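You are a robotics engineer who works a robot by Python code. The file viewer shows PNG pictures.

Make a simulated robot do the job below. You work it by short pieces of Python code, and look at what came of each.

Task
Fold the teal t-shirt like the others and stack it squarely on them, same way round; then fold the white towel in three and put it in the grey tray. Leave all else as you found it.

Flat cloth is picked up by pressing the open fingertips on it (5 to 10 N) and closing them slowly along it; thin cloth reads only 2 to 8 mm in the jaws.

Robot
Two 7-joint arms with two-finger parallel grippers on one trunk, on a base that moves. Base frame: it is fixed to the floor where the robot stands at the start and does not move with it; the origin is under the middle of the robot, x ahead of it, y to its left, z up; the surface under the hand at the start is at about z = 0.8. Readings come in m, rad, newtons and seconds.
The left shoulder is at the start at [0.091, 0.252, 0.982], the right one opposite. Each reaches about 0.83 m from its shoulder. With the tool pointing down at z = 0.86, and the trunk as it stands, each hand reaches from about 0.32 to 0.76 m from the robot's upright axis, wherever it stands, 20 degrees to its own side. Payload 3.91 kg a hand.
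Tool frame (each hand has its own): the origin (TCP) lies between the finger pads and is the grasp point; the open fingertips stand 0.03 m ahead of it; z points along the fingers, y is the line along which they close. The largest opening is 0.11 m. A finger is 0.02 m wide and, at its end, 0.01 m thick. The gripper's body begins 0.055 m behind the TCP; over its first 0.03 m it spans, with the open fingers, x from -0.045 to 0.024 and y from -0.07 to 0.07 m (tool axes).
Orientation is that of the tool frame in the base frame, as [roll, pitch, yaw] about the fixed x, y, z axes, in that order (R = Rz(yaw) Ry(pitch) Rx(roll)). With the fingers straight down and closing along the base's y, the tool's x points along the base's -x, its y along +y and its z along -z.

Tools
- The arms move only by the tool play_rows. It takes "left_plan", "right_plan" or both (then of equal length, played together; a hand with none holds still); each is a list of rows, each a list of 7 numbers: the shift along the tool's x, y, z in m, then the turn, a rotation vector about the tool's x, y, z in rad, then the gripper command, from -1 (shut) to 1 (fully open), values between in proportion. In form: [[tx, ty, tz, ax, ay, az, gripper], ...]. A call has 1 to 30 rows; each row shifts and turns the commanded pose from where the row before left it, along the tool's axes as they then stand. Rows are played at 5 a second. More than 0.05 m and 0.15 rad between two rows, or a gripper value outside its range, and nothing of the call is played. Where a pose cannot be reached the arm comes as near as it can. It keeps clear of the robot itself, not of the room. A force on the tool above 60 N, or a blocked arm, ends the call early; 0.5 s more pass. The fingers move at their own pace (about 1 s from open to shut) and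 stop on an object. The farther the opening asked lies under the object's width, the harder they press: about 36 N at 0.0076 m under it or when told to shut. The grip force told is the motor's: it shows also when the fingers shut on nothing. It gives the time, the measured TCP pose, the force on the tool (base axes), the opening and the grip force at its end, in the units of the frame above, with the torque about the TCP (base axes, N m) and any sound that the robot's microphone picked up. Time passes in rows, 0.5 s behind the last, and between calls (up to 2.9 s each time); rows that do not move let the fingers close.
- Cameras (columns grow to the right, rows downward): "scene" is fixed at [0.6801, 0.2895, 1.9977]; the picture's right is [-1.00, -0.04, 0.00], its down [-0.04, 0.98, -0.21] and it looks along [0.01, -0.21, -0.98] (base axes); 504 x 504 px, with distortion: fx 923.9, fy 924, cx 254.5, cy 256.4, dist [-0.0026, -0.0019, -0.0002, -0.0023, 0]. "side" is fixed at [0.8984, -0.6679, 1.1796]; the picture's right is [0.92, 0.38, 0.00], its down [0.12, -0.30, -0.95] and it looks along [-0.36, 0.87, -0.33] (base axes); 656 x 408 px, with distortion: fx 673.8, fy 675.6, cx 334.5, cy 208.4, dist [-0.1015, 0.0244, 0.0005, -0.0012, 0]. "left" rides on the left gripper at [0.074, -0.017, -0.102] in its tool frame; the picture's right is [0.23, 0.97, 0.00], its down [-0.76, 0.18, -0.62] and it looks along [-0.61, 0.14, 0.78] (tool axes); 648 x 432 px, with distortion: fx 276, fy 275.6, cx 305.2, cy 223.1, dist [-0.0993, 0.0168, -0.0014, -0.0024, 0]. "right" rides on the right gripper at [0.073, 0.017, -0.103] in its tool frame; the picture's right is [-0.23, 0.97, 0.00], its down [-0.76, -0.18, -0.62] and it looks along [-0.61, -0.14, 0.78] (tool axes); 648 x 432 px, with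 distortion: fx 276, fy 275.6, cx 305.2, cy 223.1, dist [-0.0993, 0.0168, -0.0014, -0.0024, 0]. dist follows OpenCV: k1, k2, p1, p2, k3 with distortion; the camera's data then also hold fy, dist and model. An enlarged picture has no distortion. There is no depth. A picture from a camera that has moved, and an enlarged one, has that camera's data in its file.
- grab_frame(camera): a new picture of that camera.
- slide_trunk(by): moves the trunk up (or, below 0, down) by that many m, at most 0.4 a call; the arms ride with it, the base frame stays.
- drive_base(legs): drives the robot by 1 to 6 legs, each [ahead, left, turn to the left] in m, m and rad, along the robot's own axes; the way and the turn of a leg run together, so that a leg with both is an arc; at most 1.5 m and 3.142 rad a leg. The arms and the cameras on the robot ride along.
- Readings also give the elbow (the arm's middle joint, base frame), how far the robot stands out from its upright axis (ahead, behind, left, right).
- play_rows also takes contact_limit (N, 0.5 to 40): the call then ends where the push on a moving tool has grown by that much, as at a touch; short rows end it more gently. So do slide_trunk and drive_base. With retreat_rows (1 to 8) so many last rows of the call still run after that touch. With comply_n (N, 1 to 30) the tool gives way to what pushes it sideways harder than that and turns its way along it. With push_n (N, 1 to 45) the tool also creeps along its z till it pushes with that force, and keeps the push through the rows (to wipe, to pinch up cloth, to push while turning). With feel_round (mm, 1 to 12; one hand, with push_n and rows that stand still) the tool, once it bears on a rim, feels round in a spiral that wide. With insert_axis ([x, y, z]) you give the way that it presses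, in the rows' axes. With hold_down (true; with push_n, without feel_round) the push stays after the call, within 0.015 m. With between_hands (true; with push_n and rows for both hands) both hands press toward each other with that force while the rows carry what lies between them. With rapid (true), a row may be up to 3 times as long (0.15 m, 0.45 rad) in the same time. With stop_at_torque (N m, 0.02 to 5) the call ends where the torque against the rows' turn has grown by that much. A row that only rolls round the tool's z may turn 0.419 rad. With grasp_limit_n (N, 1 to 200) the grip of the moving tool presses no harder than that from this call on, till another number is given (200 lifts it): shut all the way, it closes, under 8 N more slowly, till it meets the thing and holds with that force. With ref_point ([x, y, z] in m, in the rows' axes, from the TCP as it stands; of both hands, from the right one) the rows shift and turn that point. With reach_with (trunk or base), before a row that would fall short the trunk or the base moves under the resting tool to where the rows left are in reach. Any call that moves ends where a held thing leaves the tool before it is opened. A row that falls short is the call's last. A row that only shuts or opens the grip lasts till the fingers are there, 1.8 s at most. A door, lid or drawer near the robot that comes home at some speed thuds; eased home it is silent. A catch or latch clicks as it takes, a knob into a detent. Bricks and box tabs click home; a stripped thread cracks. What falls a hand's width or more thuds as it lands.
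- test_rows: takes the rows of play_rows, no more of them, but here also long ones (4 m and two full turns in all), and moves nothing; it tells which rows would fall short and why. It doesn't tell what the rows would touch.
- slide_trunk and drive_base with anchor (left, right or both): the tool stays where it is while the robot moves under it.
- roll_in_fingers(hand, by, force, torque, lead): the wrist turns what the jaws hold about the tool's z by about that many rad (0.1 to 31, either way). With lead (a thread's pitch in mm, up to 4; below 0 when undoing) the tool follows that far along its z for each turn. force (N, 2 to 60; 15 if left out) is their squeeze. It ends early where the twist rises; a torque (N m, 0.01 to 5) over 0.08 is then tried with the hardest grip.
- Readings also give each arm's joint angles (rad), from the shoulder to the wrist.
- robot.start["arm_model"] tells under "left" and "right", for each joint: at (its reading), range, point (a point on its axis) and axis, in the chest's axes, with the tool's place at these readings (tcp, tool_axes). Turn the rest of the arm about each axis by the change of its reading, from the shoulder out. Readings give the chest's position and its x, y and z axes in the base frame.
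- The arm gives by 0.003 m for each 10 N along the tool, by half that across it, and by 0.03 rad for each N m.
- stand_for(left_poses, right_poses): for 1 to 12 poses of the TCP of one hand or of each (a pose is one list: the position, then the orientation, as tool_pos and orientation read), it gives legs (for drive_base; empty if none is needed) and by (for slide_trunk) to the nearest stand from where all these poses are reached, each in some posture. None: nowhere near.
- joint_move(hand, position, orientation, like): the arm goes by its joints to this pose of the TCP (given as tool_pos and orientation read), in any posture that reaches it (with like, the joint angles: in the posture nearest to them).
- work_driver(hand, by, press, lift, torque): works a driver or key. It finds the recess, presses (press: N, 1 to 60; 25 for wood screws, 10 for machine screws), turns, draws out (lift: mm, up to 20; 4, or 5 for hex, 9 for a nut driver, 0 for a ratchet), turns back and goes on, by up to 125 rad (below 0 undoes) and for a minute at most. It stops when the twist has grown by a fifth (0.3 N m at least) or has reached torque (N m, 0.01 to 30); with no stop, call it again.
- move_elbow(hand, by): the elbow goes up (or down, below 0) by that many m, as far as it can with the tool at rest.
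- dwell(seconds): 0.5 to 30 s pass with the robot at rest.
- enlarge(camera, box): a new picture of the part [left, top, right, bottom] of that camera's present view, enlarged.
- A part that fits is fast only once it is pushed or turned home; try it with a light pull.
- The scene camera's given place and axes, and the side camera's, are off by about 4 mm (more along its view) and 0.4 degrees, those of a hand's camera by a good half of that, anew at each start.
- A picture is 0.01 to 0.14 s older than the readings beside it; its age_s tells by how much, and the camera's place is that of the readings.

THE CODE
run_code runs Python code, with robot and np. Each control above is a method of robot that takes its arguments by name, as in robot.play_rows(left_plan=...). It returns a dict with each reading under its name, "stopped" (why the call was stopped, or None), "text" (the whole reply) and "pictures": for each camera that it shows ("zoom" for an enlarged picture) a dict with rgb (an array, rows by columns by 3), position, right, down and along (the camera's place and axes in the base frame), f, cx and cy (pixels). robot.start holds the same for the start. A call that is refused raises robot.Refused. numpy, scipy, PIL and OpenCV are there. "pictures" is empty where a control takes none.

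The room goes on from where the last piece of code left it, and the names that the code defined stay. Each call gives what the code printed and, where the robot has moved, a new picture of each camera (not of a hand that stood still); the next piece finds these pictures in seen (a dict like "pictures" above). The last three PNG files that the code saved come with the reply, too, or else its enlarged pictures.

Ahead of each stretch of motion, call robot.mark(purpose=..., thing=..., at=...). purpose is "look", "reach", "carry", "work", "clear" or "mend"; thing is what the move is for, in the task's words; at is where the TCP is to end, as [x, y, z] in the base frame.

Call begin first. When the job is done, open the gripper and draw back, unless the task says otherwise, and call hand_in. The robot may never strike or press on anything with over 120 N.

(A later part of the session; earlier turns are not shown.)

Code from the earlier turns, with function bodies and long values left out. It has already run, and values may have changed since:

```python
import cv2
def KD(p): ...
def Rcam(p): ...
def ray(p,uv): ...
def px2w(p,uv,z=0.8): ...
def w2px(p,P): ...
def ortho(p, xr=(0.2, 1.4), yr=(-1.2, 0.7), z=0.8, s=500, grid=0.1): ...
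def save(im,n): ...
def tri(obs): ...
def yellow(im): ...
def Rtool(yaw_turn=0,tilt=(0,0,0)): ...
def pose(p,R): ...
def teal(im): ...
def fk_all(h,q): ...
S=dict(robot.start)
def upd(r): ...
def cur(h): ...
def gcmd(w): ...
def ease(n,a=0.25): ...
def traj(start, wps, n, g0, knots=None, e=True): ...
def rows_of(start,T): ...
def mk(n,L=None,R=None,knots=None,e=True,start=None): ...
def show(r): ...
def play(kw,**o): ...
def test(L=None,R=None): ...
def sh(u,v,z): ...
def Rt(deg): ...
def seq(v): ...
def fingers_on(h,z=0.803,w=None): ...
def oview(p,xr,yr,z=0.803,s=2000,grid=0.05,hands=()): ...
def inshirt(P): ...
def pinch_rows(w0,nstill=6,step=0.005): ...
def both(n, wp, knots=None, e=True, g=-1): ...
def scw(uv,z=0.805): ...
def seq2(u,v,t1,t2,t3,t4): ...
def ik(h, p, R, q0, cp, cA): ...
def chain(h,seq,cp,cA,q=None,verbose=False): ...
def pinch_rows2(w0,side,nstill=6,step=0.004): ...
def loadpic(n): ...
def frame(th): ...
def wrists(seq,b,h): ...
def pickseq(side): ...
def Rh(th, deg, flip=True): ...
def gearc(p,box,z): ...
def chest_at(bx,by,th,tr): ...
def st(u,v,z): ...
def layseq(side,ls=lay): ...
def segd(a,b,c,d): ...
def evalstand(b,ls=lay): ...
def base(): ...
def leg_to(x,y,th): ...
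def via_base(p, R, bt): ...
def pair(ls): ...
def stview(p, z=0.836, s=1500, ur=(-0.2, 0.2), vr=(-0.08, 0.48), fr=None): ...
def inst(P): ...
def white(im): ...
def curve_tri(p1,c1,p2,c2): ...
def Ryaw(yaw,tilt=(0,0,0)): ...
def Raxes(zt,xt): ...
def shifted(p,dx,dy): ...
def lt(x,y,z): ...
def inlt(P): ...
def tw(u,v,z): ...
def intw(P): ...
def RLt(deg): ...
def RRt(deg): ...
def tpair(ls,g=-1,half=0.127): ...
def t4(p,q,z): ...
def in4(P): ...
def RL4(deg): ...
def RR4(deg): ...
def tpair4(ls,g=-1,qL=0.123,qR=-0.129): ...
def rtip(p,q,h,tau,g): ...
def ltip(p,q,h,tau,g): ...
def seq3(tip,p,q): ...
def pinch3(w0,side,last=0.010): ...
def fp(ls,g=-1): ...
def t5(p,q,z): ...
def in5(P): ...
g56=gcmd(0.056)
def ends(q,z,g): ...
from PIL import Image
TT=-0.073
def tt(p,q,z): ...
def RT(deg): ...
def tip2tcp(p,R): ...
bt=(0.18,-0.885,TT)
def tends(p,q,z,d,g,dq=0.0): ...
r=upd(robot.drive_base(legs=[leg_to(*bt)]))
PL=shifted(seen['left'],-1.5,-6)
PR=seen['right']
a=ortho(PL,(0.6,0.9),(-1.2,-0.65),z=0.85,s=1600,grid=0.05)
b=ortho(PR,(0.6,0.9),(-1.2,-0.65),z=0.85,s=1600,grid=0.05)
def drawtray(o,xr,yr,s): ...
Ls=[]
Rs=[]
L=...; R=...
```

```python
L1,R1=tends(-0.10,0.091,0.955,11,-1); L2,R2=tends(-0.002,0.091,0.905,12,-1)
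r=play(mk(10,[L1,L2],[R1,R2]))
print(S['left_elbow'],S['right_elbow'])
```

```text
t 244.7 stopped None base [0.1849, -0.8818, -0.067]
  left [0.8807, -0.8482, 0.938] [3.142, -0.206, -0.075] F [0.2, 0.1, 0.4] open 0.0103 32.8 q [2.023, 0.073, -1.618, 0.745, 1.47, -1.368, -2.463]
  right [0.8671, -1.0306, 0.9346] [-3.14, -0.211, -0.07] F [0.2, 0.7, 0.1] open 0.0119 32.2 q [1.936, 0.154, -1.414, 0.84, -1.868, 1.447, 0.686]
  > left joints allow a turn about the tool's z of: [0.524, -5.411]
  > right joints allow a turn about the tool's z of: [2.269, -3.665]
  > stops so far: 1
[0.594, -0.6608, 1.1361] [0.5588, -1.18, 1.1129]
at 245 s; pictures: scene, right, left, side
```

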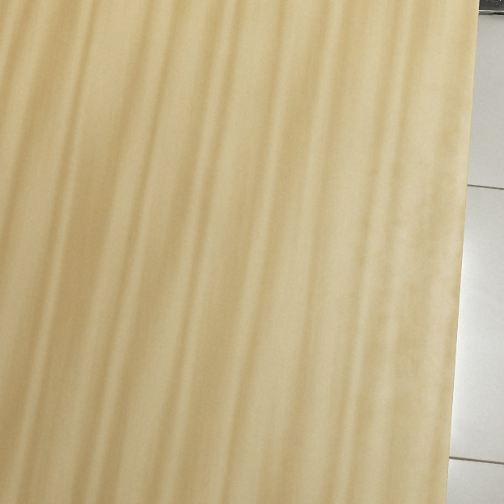

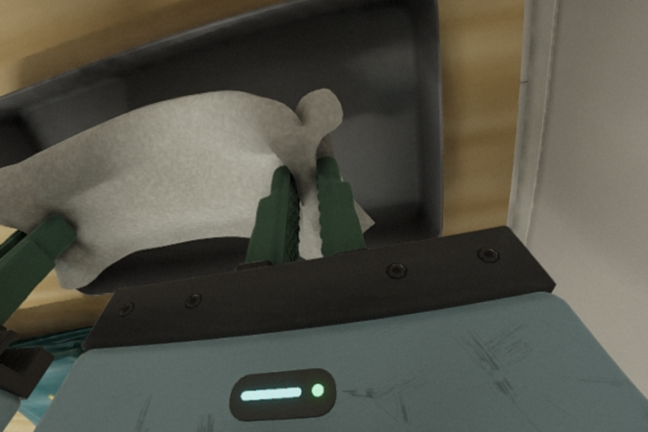

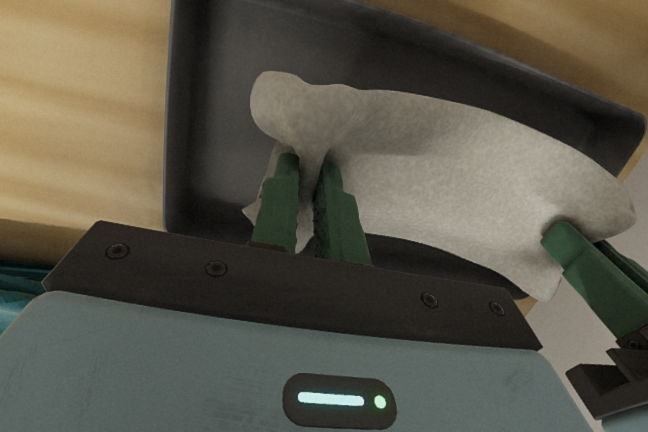

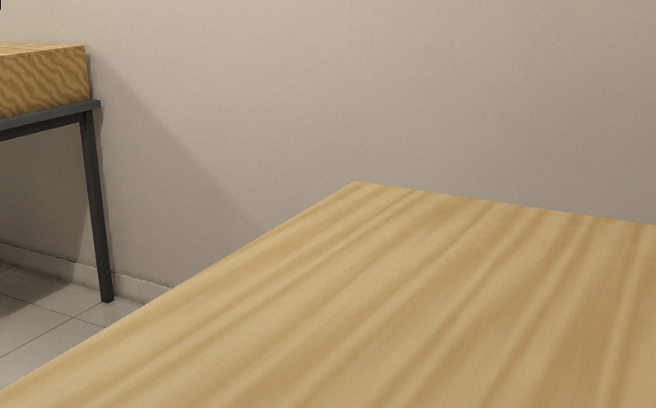

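```python
PL=shifted(seen['left'],-1.5,-6); PR=seen['right']
xr=(0.74,1.02); yr=(-1.18,-0.70)
def br(o): return np.clip(255*(o/255.)**0.7,0,255).astype(np.uint8)
a=br(ortho(PL,xr,yr,z=0.85,s=1800,grid=0.05)); b=br(ortho(PR,xr,yr,z=0.85,s=1800,grid=0.05))
save(np.vstack([drawtray(a,xr,yr,1800),drawtray(b,xr,yr,1800)]),'tray')
```

```text
at 245 s; pictures: tray.png
```

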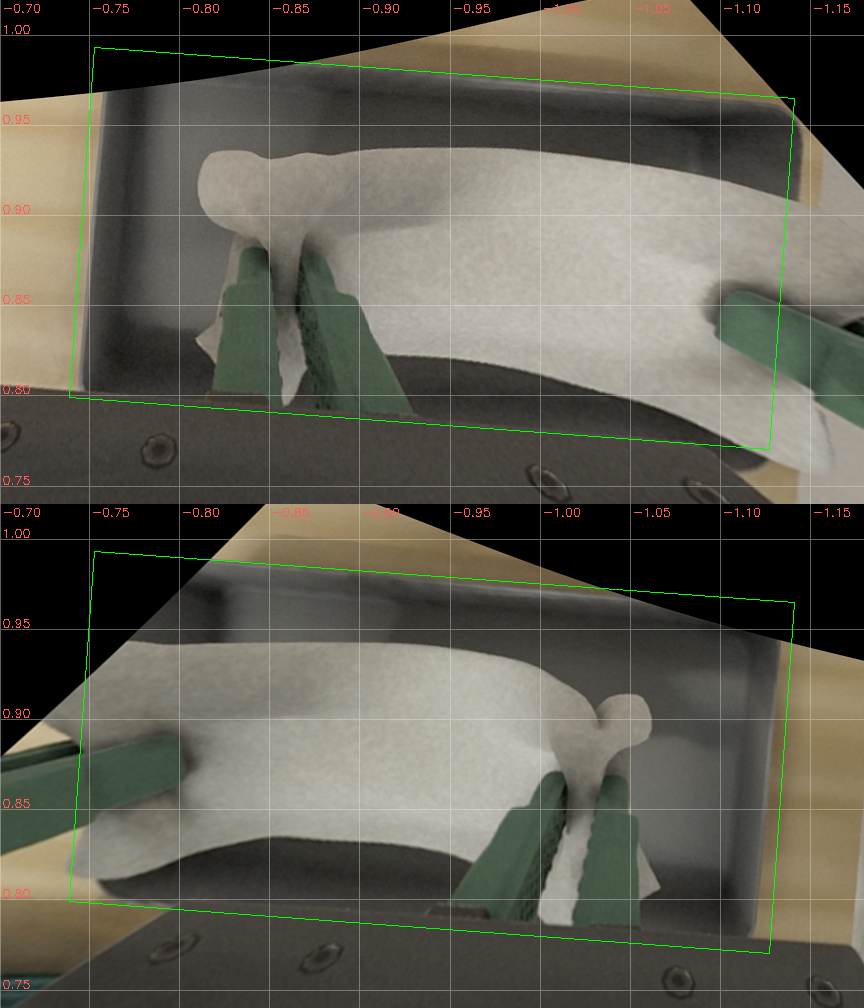

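```python
robot.mark(purpose='carry',thing='white towel',at=[float(v) for v in tends(-0.007,0.091,0.814,12,-1)[1][0]])
L,R=tends(-0.007,0.091,0.822,12,-1)
r=play(mk(7,[L],[R]))
z1=robot.grab_frame(camera='left')['pictures']['left']; z2=robot.grab_frame(camera='right')['pictures']['right']
```

```text
t 246.7 stopped None base [0.1849, -0.8818, -0.067]
  left [0.8755, -0.8476, 0.8558] [-3.14, -0.215, -0.071] F [-0.1, 0.3, 1.3] open 0.0103 33.0 q [1.911, 0.066, -1.684, 0.737, 1.436, -1.232, -2.436]
  right [0.862, -1.0292, 0.851] [-3.14, -0.21, -0.077] F [0.2, -0.2, 0.8] open 0.0119 32.5 q [1.817, 0.138, -1.454, 0.803, -1.918, 1.319, 0.696]
  > left joints allow a turn about the tool's z of: [0.524, -5.411]
  > right joints allow a turn about the tool's z of: [2.269, -3.665]
  > stops so far: 1
at 247 s; pictures: scene, right, left, side
```

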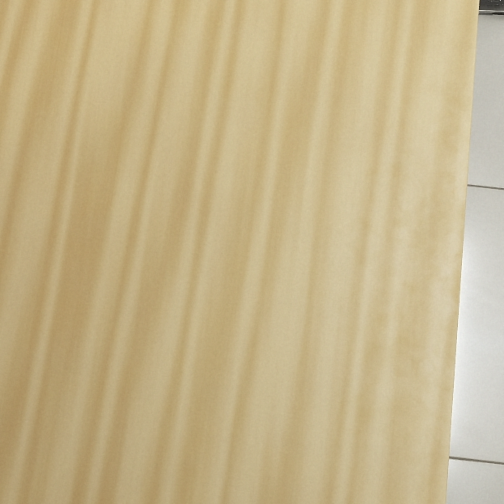

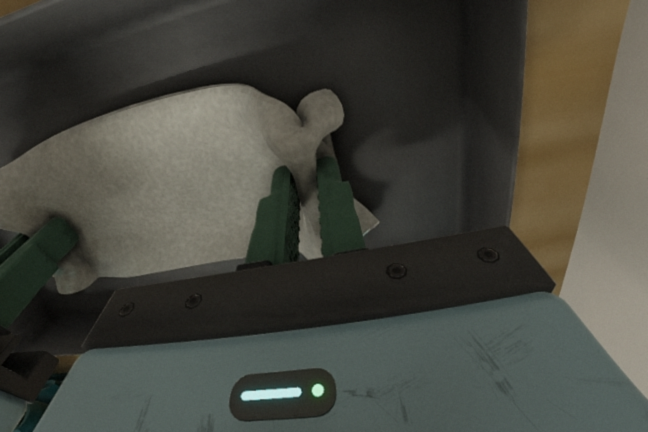

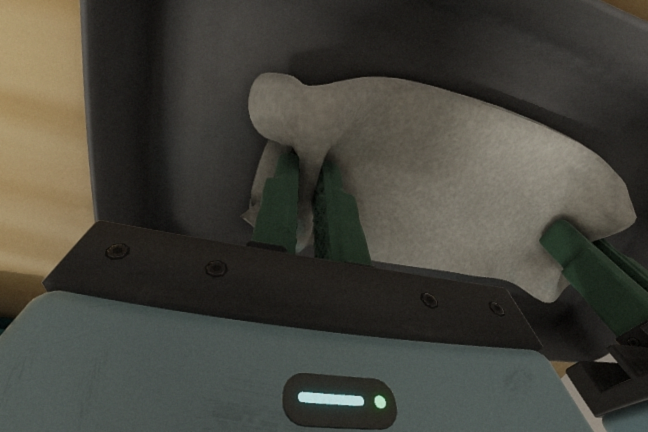

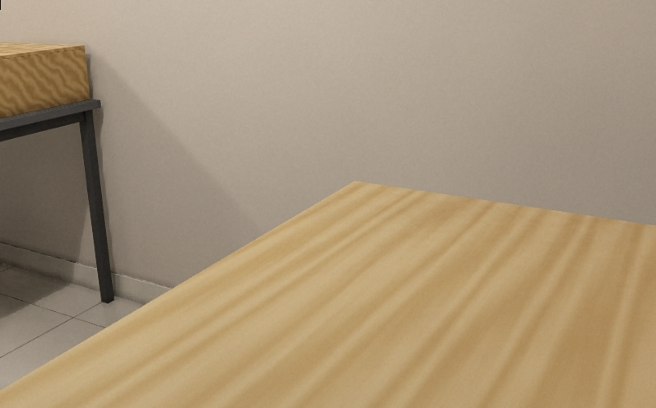

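```python
robot.mark(purpose='clear',thing='white towel',at=[float(v) for v in tends(-0.005,0.111,0.814,12,-1)[1][0]])
def unpinch(side,w1=0.056,w0=0.012):
    rows=[[0,0,0,0,0,0,-1.0] for i in range(5)]; wp=w0+0.003
    for w in np.arange(0.016,w1+1e-4,0.004):
        rows.append([0,side*float(w-wp)/2,0,0,0,0,gcmd(w)]); wp=w
    return rows+[[0,0,0,0,0,0,gcmd(w1)]]
r=play(dict(left_plan=unpinch(-1),right_plan=unpinch(+1)),push_n=5)
```

```text
t 255.3 stopped None base [0.1849, -0.8818, -0.067]
  left [0.8782, -0.8288, 0.8484] [3.136, -0.216, -0.071] F [0.0, -0.7, 4.3] open 0.0559 0.9 q [1.895, 0.115, -1.669, 0.766, 1.421, -1.218, -2.454]
  right [0.8623, -1.0497, 0.8431] [-3.136, -0.209, -0.079] F [0.1, 0.8, 3.8] open 0.0564 0.0 q [1.803, 0.18, -1.452, 0.819, -1.915, 1.302, 0.672]
  > left joints allow a turn about the tool's z of: [0.524, -5.411]
  > right joints allow a turn about the tool's z of: [2.443, -3.665]
  > stops so far: 1
at 255 s; pictures: scene, right, left, side
```

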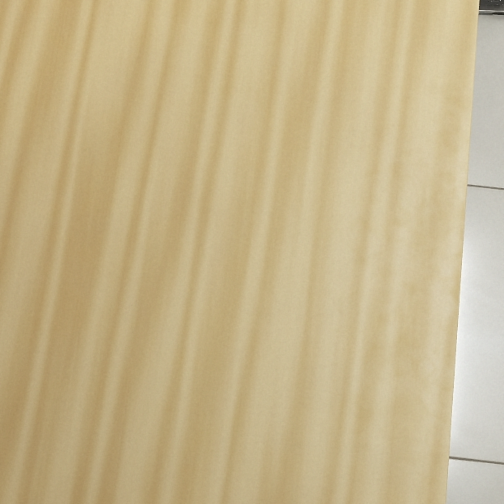

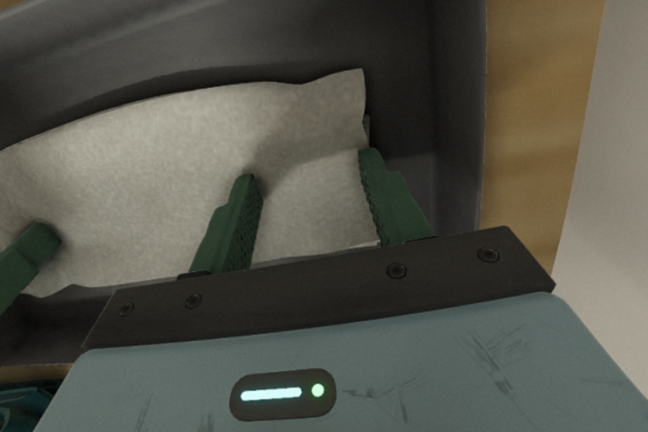

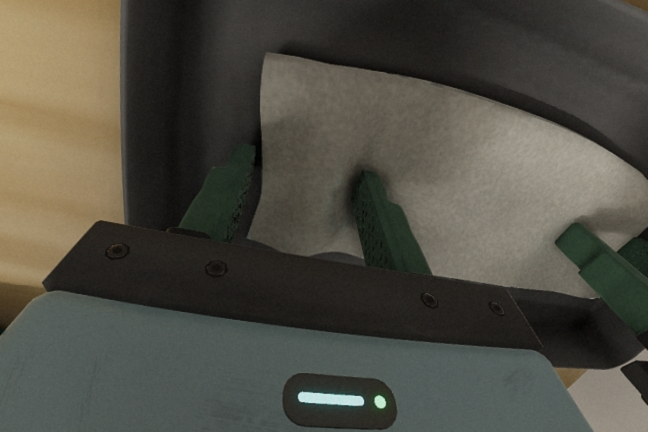

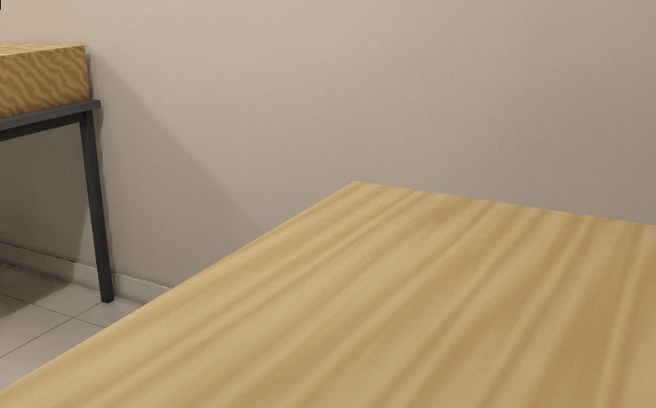

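```python
L1,R1=tends(-0.008,0.112,0.86,12,g56); L2,R2=tends(-0.04,0.12,0.94,18,gcmd(0.08))
robot.mark(purpose='clear',thing='white towel',at=[float(v) for v in R2[0]])
test([L1,L2],[R1,R2])
r=play(mk(7,[L1,L2],[R1,R2]))
```

```text
every row is in reach
t 257.2 stopped None base [0.1849, -0.8818, -0.067]
  left [0.8426, -0.817, 0.9705] [-3.134, -0.314, -0.073] F [-0.3, 1.0, 0.3] open 0.0797 0.1 q [2.096, 0.337, -1.639, 1.262, 1.384, -1.36, -2.194]
  right [0.8245, -1.0555, 0.9666] [3.133, -0.314, -0.066] F [-0.2, 0.1, 0.3] open 0.0797 0.1 q [1.955, 0.393, -1.414, 1.309, -1.927, 1.485, 0.904]
  > left joints allow a turn about the tool's z of: [0.698, -5.934]
  > right joints allow a turn about the tool's z of: [2.443, -3.84]
  > stops so far: 1
at 257 s; pictures: scene, right, left, side
```

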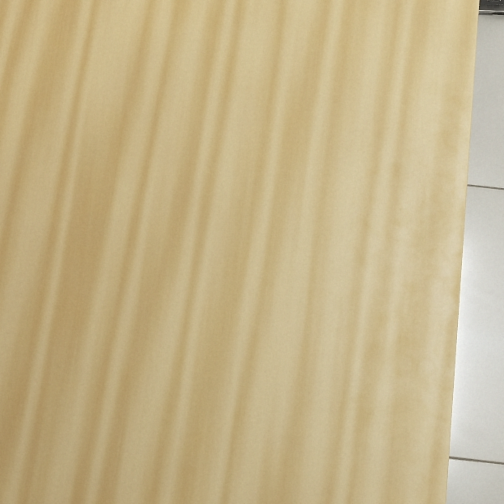

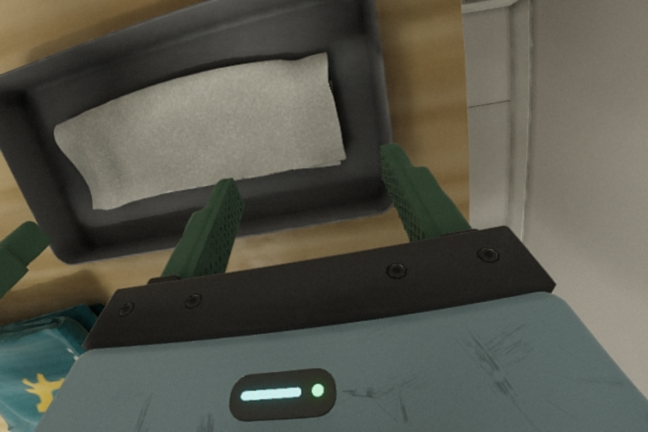

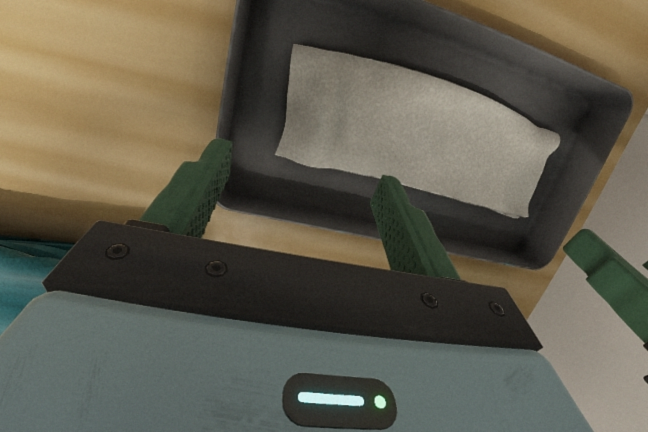

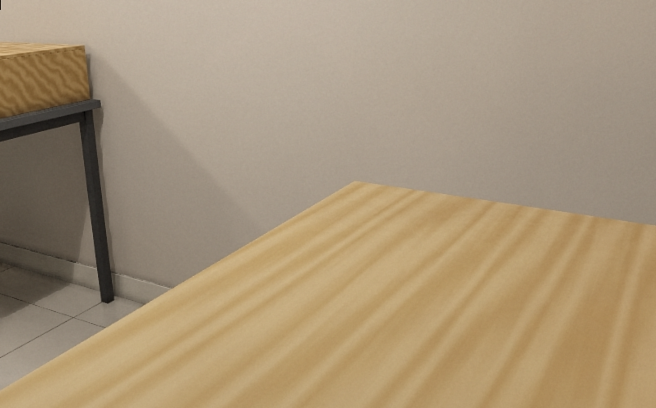

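```python
PL=shifted(seen['left'],-1.5,-6); PR=seen['right']
a=br(ortho(PL,xr,yr,z=0.82,s=1800,grid=0.05)); b=br(ortho(PR,xr,yr,z=0.82,s=1800,grid=0.05))
save(np.vstack([a,b]),'tray')
z1=robot.enlarge(camera='left',box=[250,20,580,240]); z2=robot.enlarge(camera='right',box=[30,20,360,240])
Image.fromarray(br(z1['pictures']['zoom']['rgb'])).save('/tmp/z1.png');Image.fromarray(br(z2['pictures']['zoom']['rgb'])).save('/tmp/z2.png')
```

```text
at 257 s; pictures: tray.png, z1.png, z2.png
```

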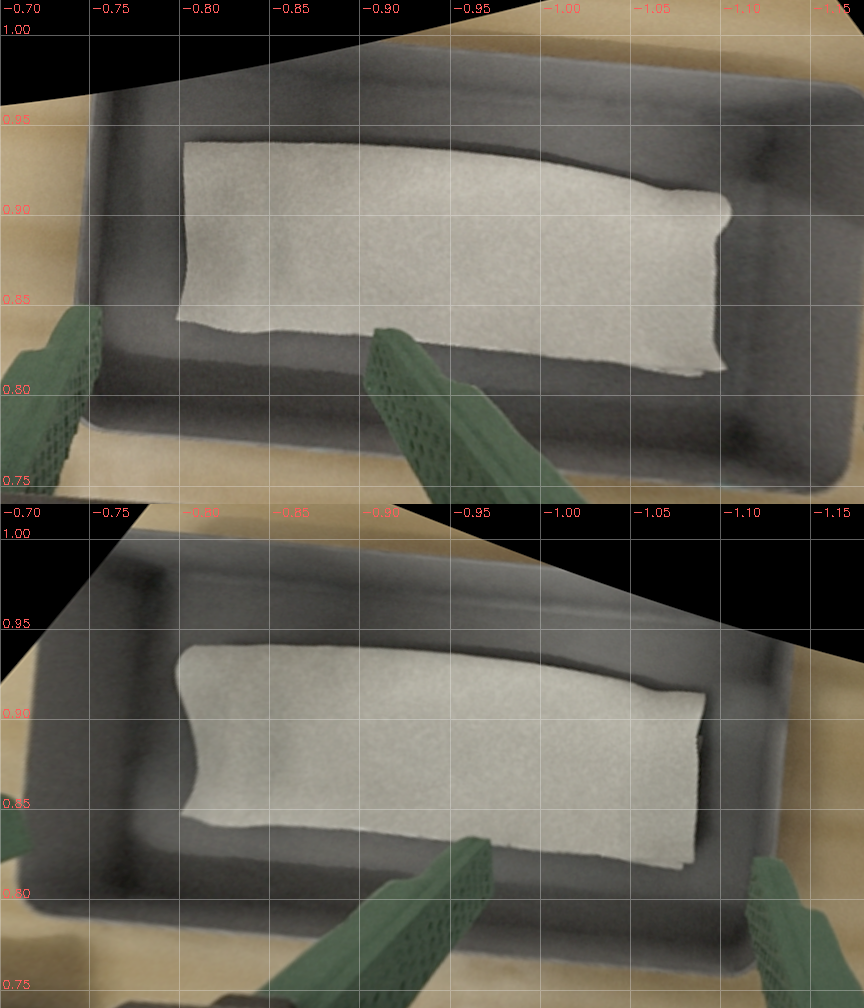

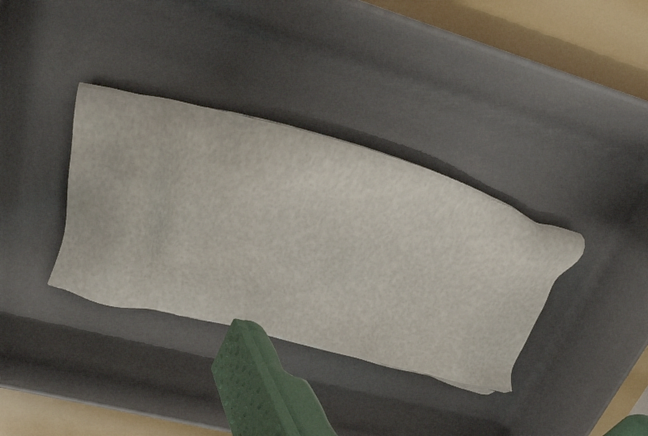

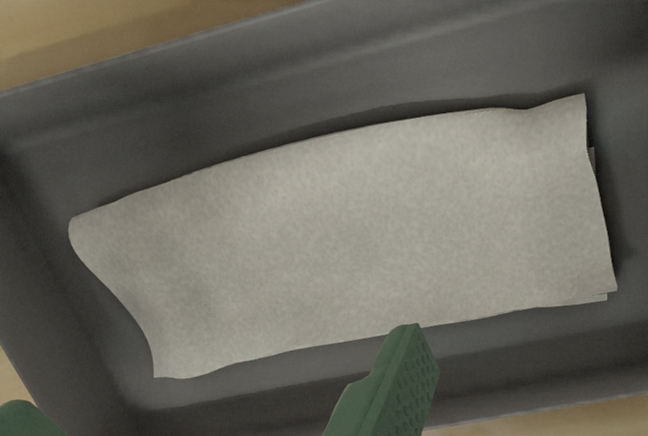

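```python
Lf=(tt(-0.25,0.25,1.06),RT(14),1.0); Rf=(tt(-0.25,-0.22,1.06),RT(14),1.0)
robot.mark(purpose='clear',thing='white towel',at=[float(v) for v in Rf[0]])
test([Lf],[Rf])
r=play(mk(9,[Lf],[Rf]))
PL=shifted(seen['left'],-1.5,-6)
```

```text
every row is in reach
t 259.5 stopped None base [0.1849, -0.8818, -0.067]
  left [0.6509, -0.6719, 1.0602] [3.137, -0.243, -0.071] F [0.0, 0.6, 0.3] open 0.1077 0.0 q [2.306, 0.976, -1.539, 2.14, 1.616, -1.6, -1.984]
  right [0.6163, -1.1411, 1.0589] [-3.14, -0.248, -0.075] F [0.4, 0.0, 0.2] open 0.1077 0.2 q [2.058, 0.929, -1.246, 2.155, -1.606, 1.765, 1.211]
  > left joints allow a turn about the tool's z of: [0.873, -4.887]
  > right joints allow a turn about the tool's z of: [1.745, -4.189]
  > stops so far: 1
at 260 s; pictures: scene, right, left, side
```

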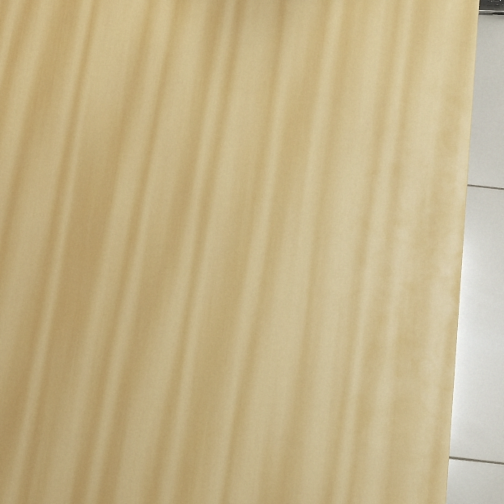

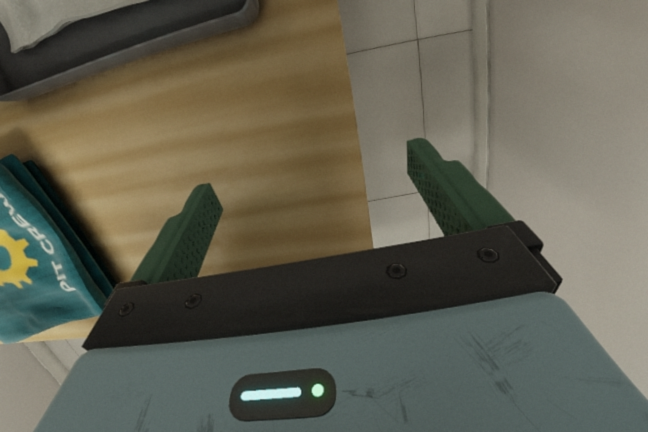

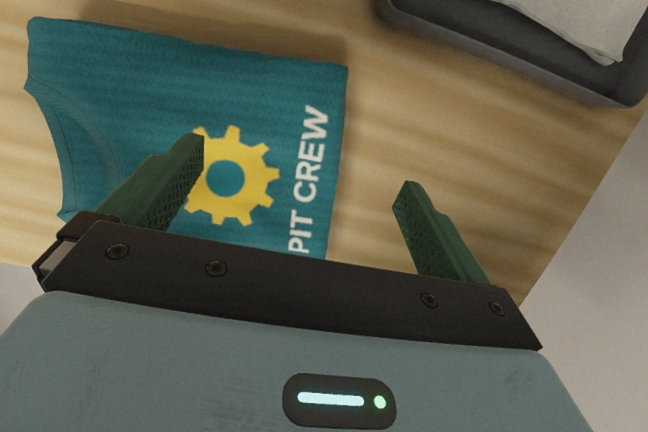

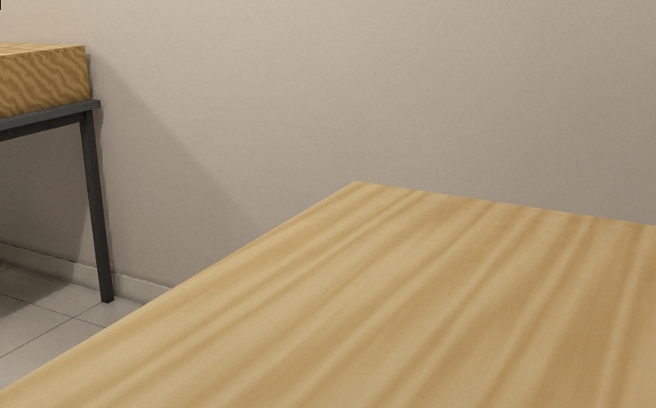

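```python
save(br(ortho(PL,(0.40,0.82),(-0.80,-0.30),z=0.862,s=1600,grid=0.05)),'stk')
z2=robot.enlarge(camera='right',box=[0,120,200,350])
Image.fromarray(br(z2['pictures']['zoom']['rgb'])).save('/tmp/z2.png')
```

```text
at 260 s; pictures: stk.png, z2.png
```

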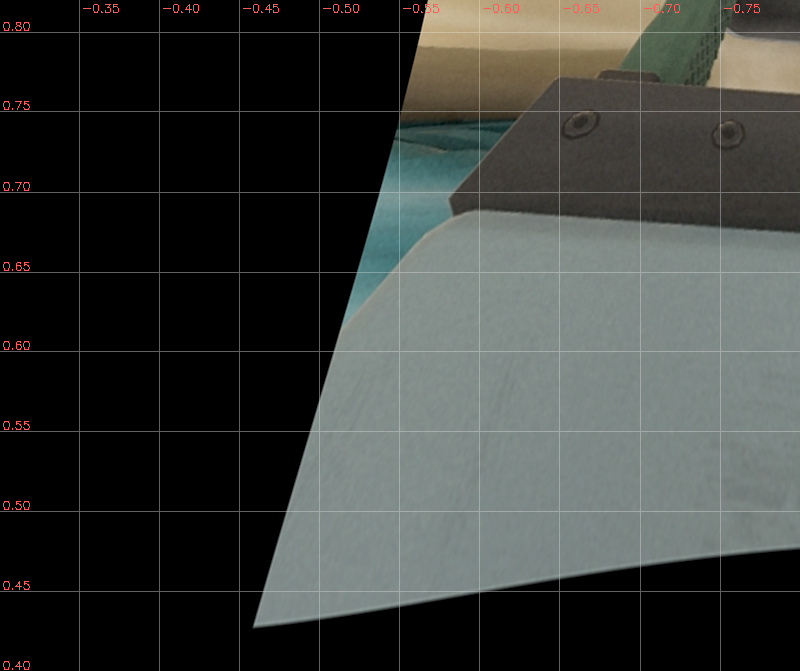

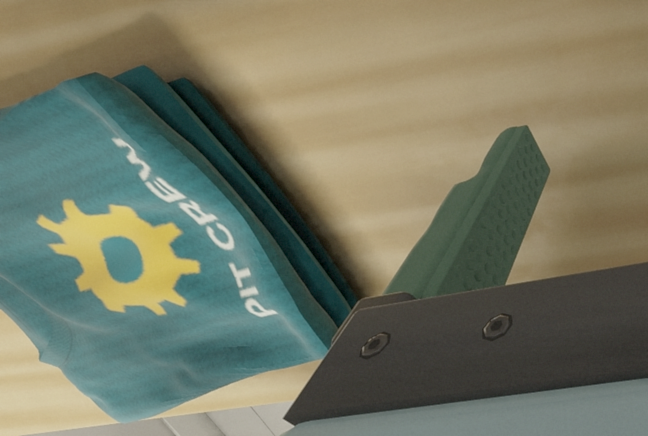

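```python
PL=shifted(robot.grab_frame(camera='left')['pictures']['left'],-1.5,-6)
save(br(ortho(PL,(0.40,0.82),(-0.80,-0.30),z=0.862,s=1600,grid=0.05)),'stk')
```

```text
at 260 s; pictures: stk.png
```

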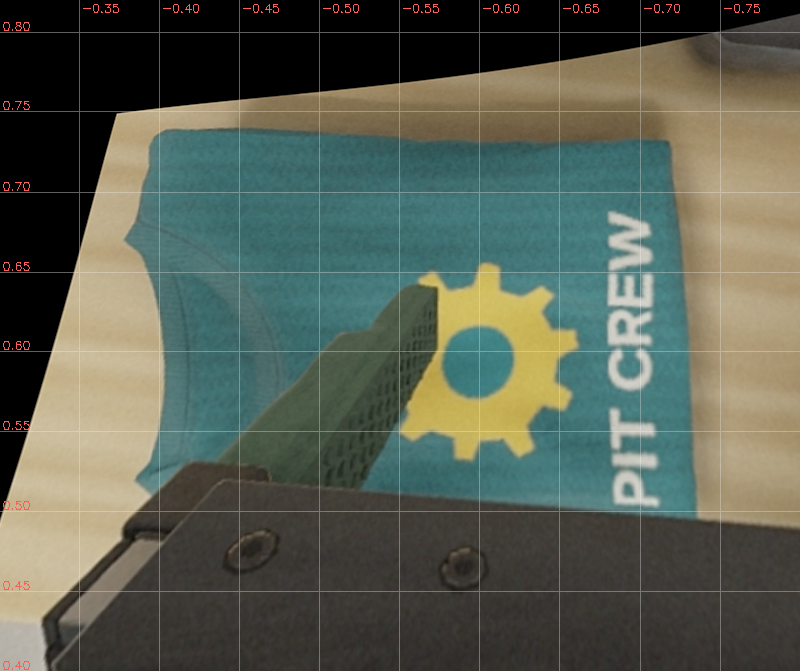

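Request:
hand_in()

```text
Handed in.
```

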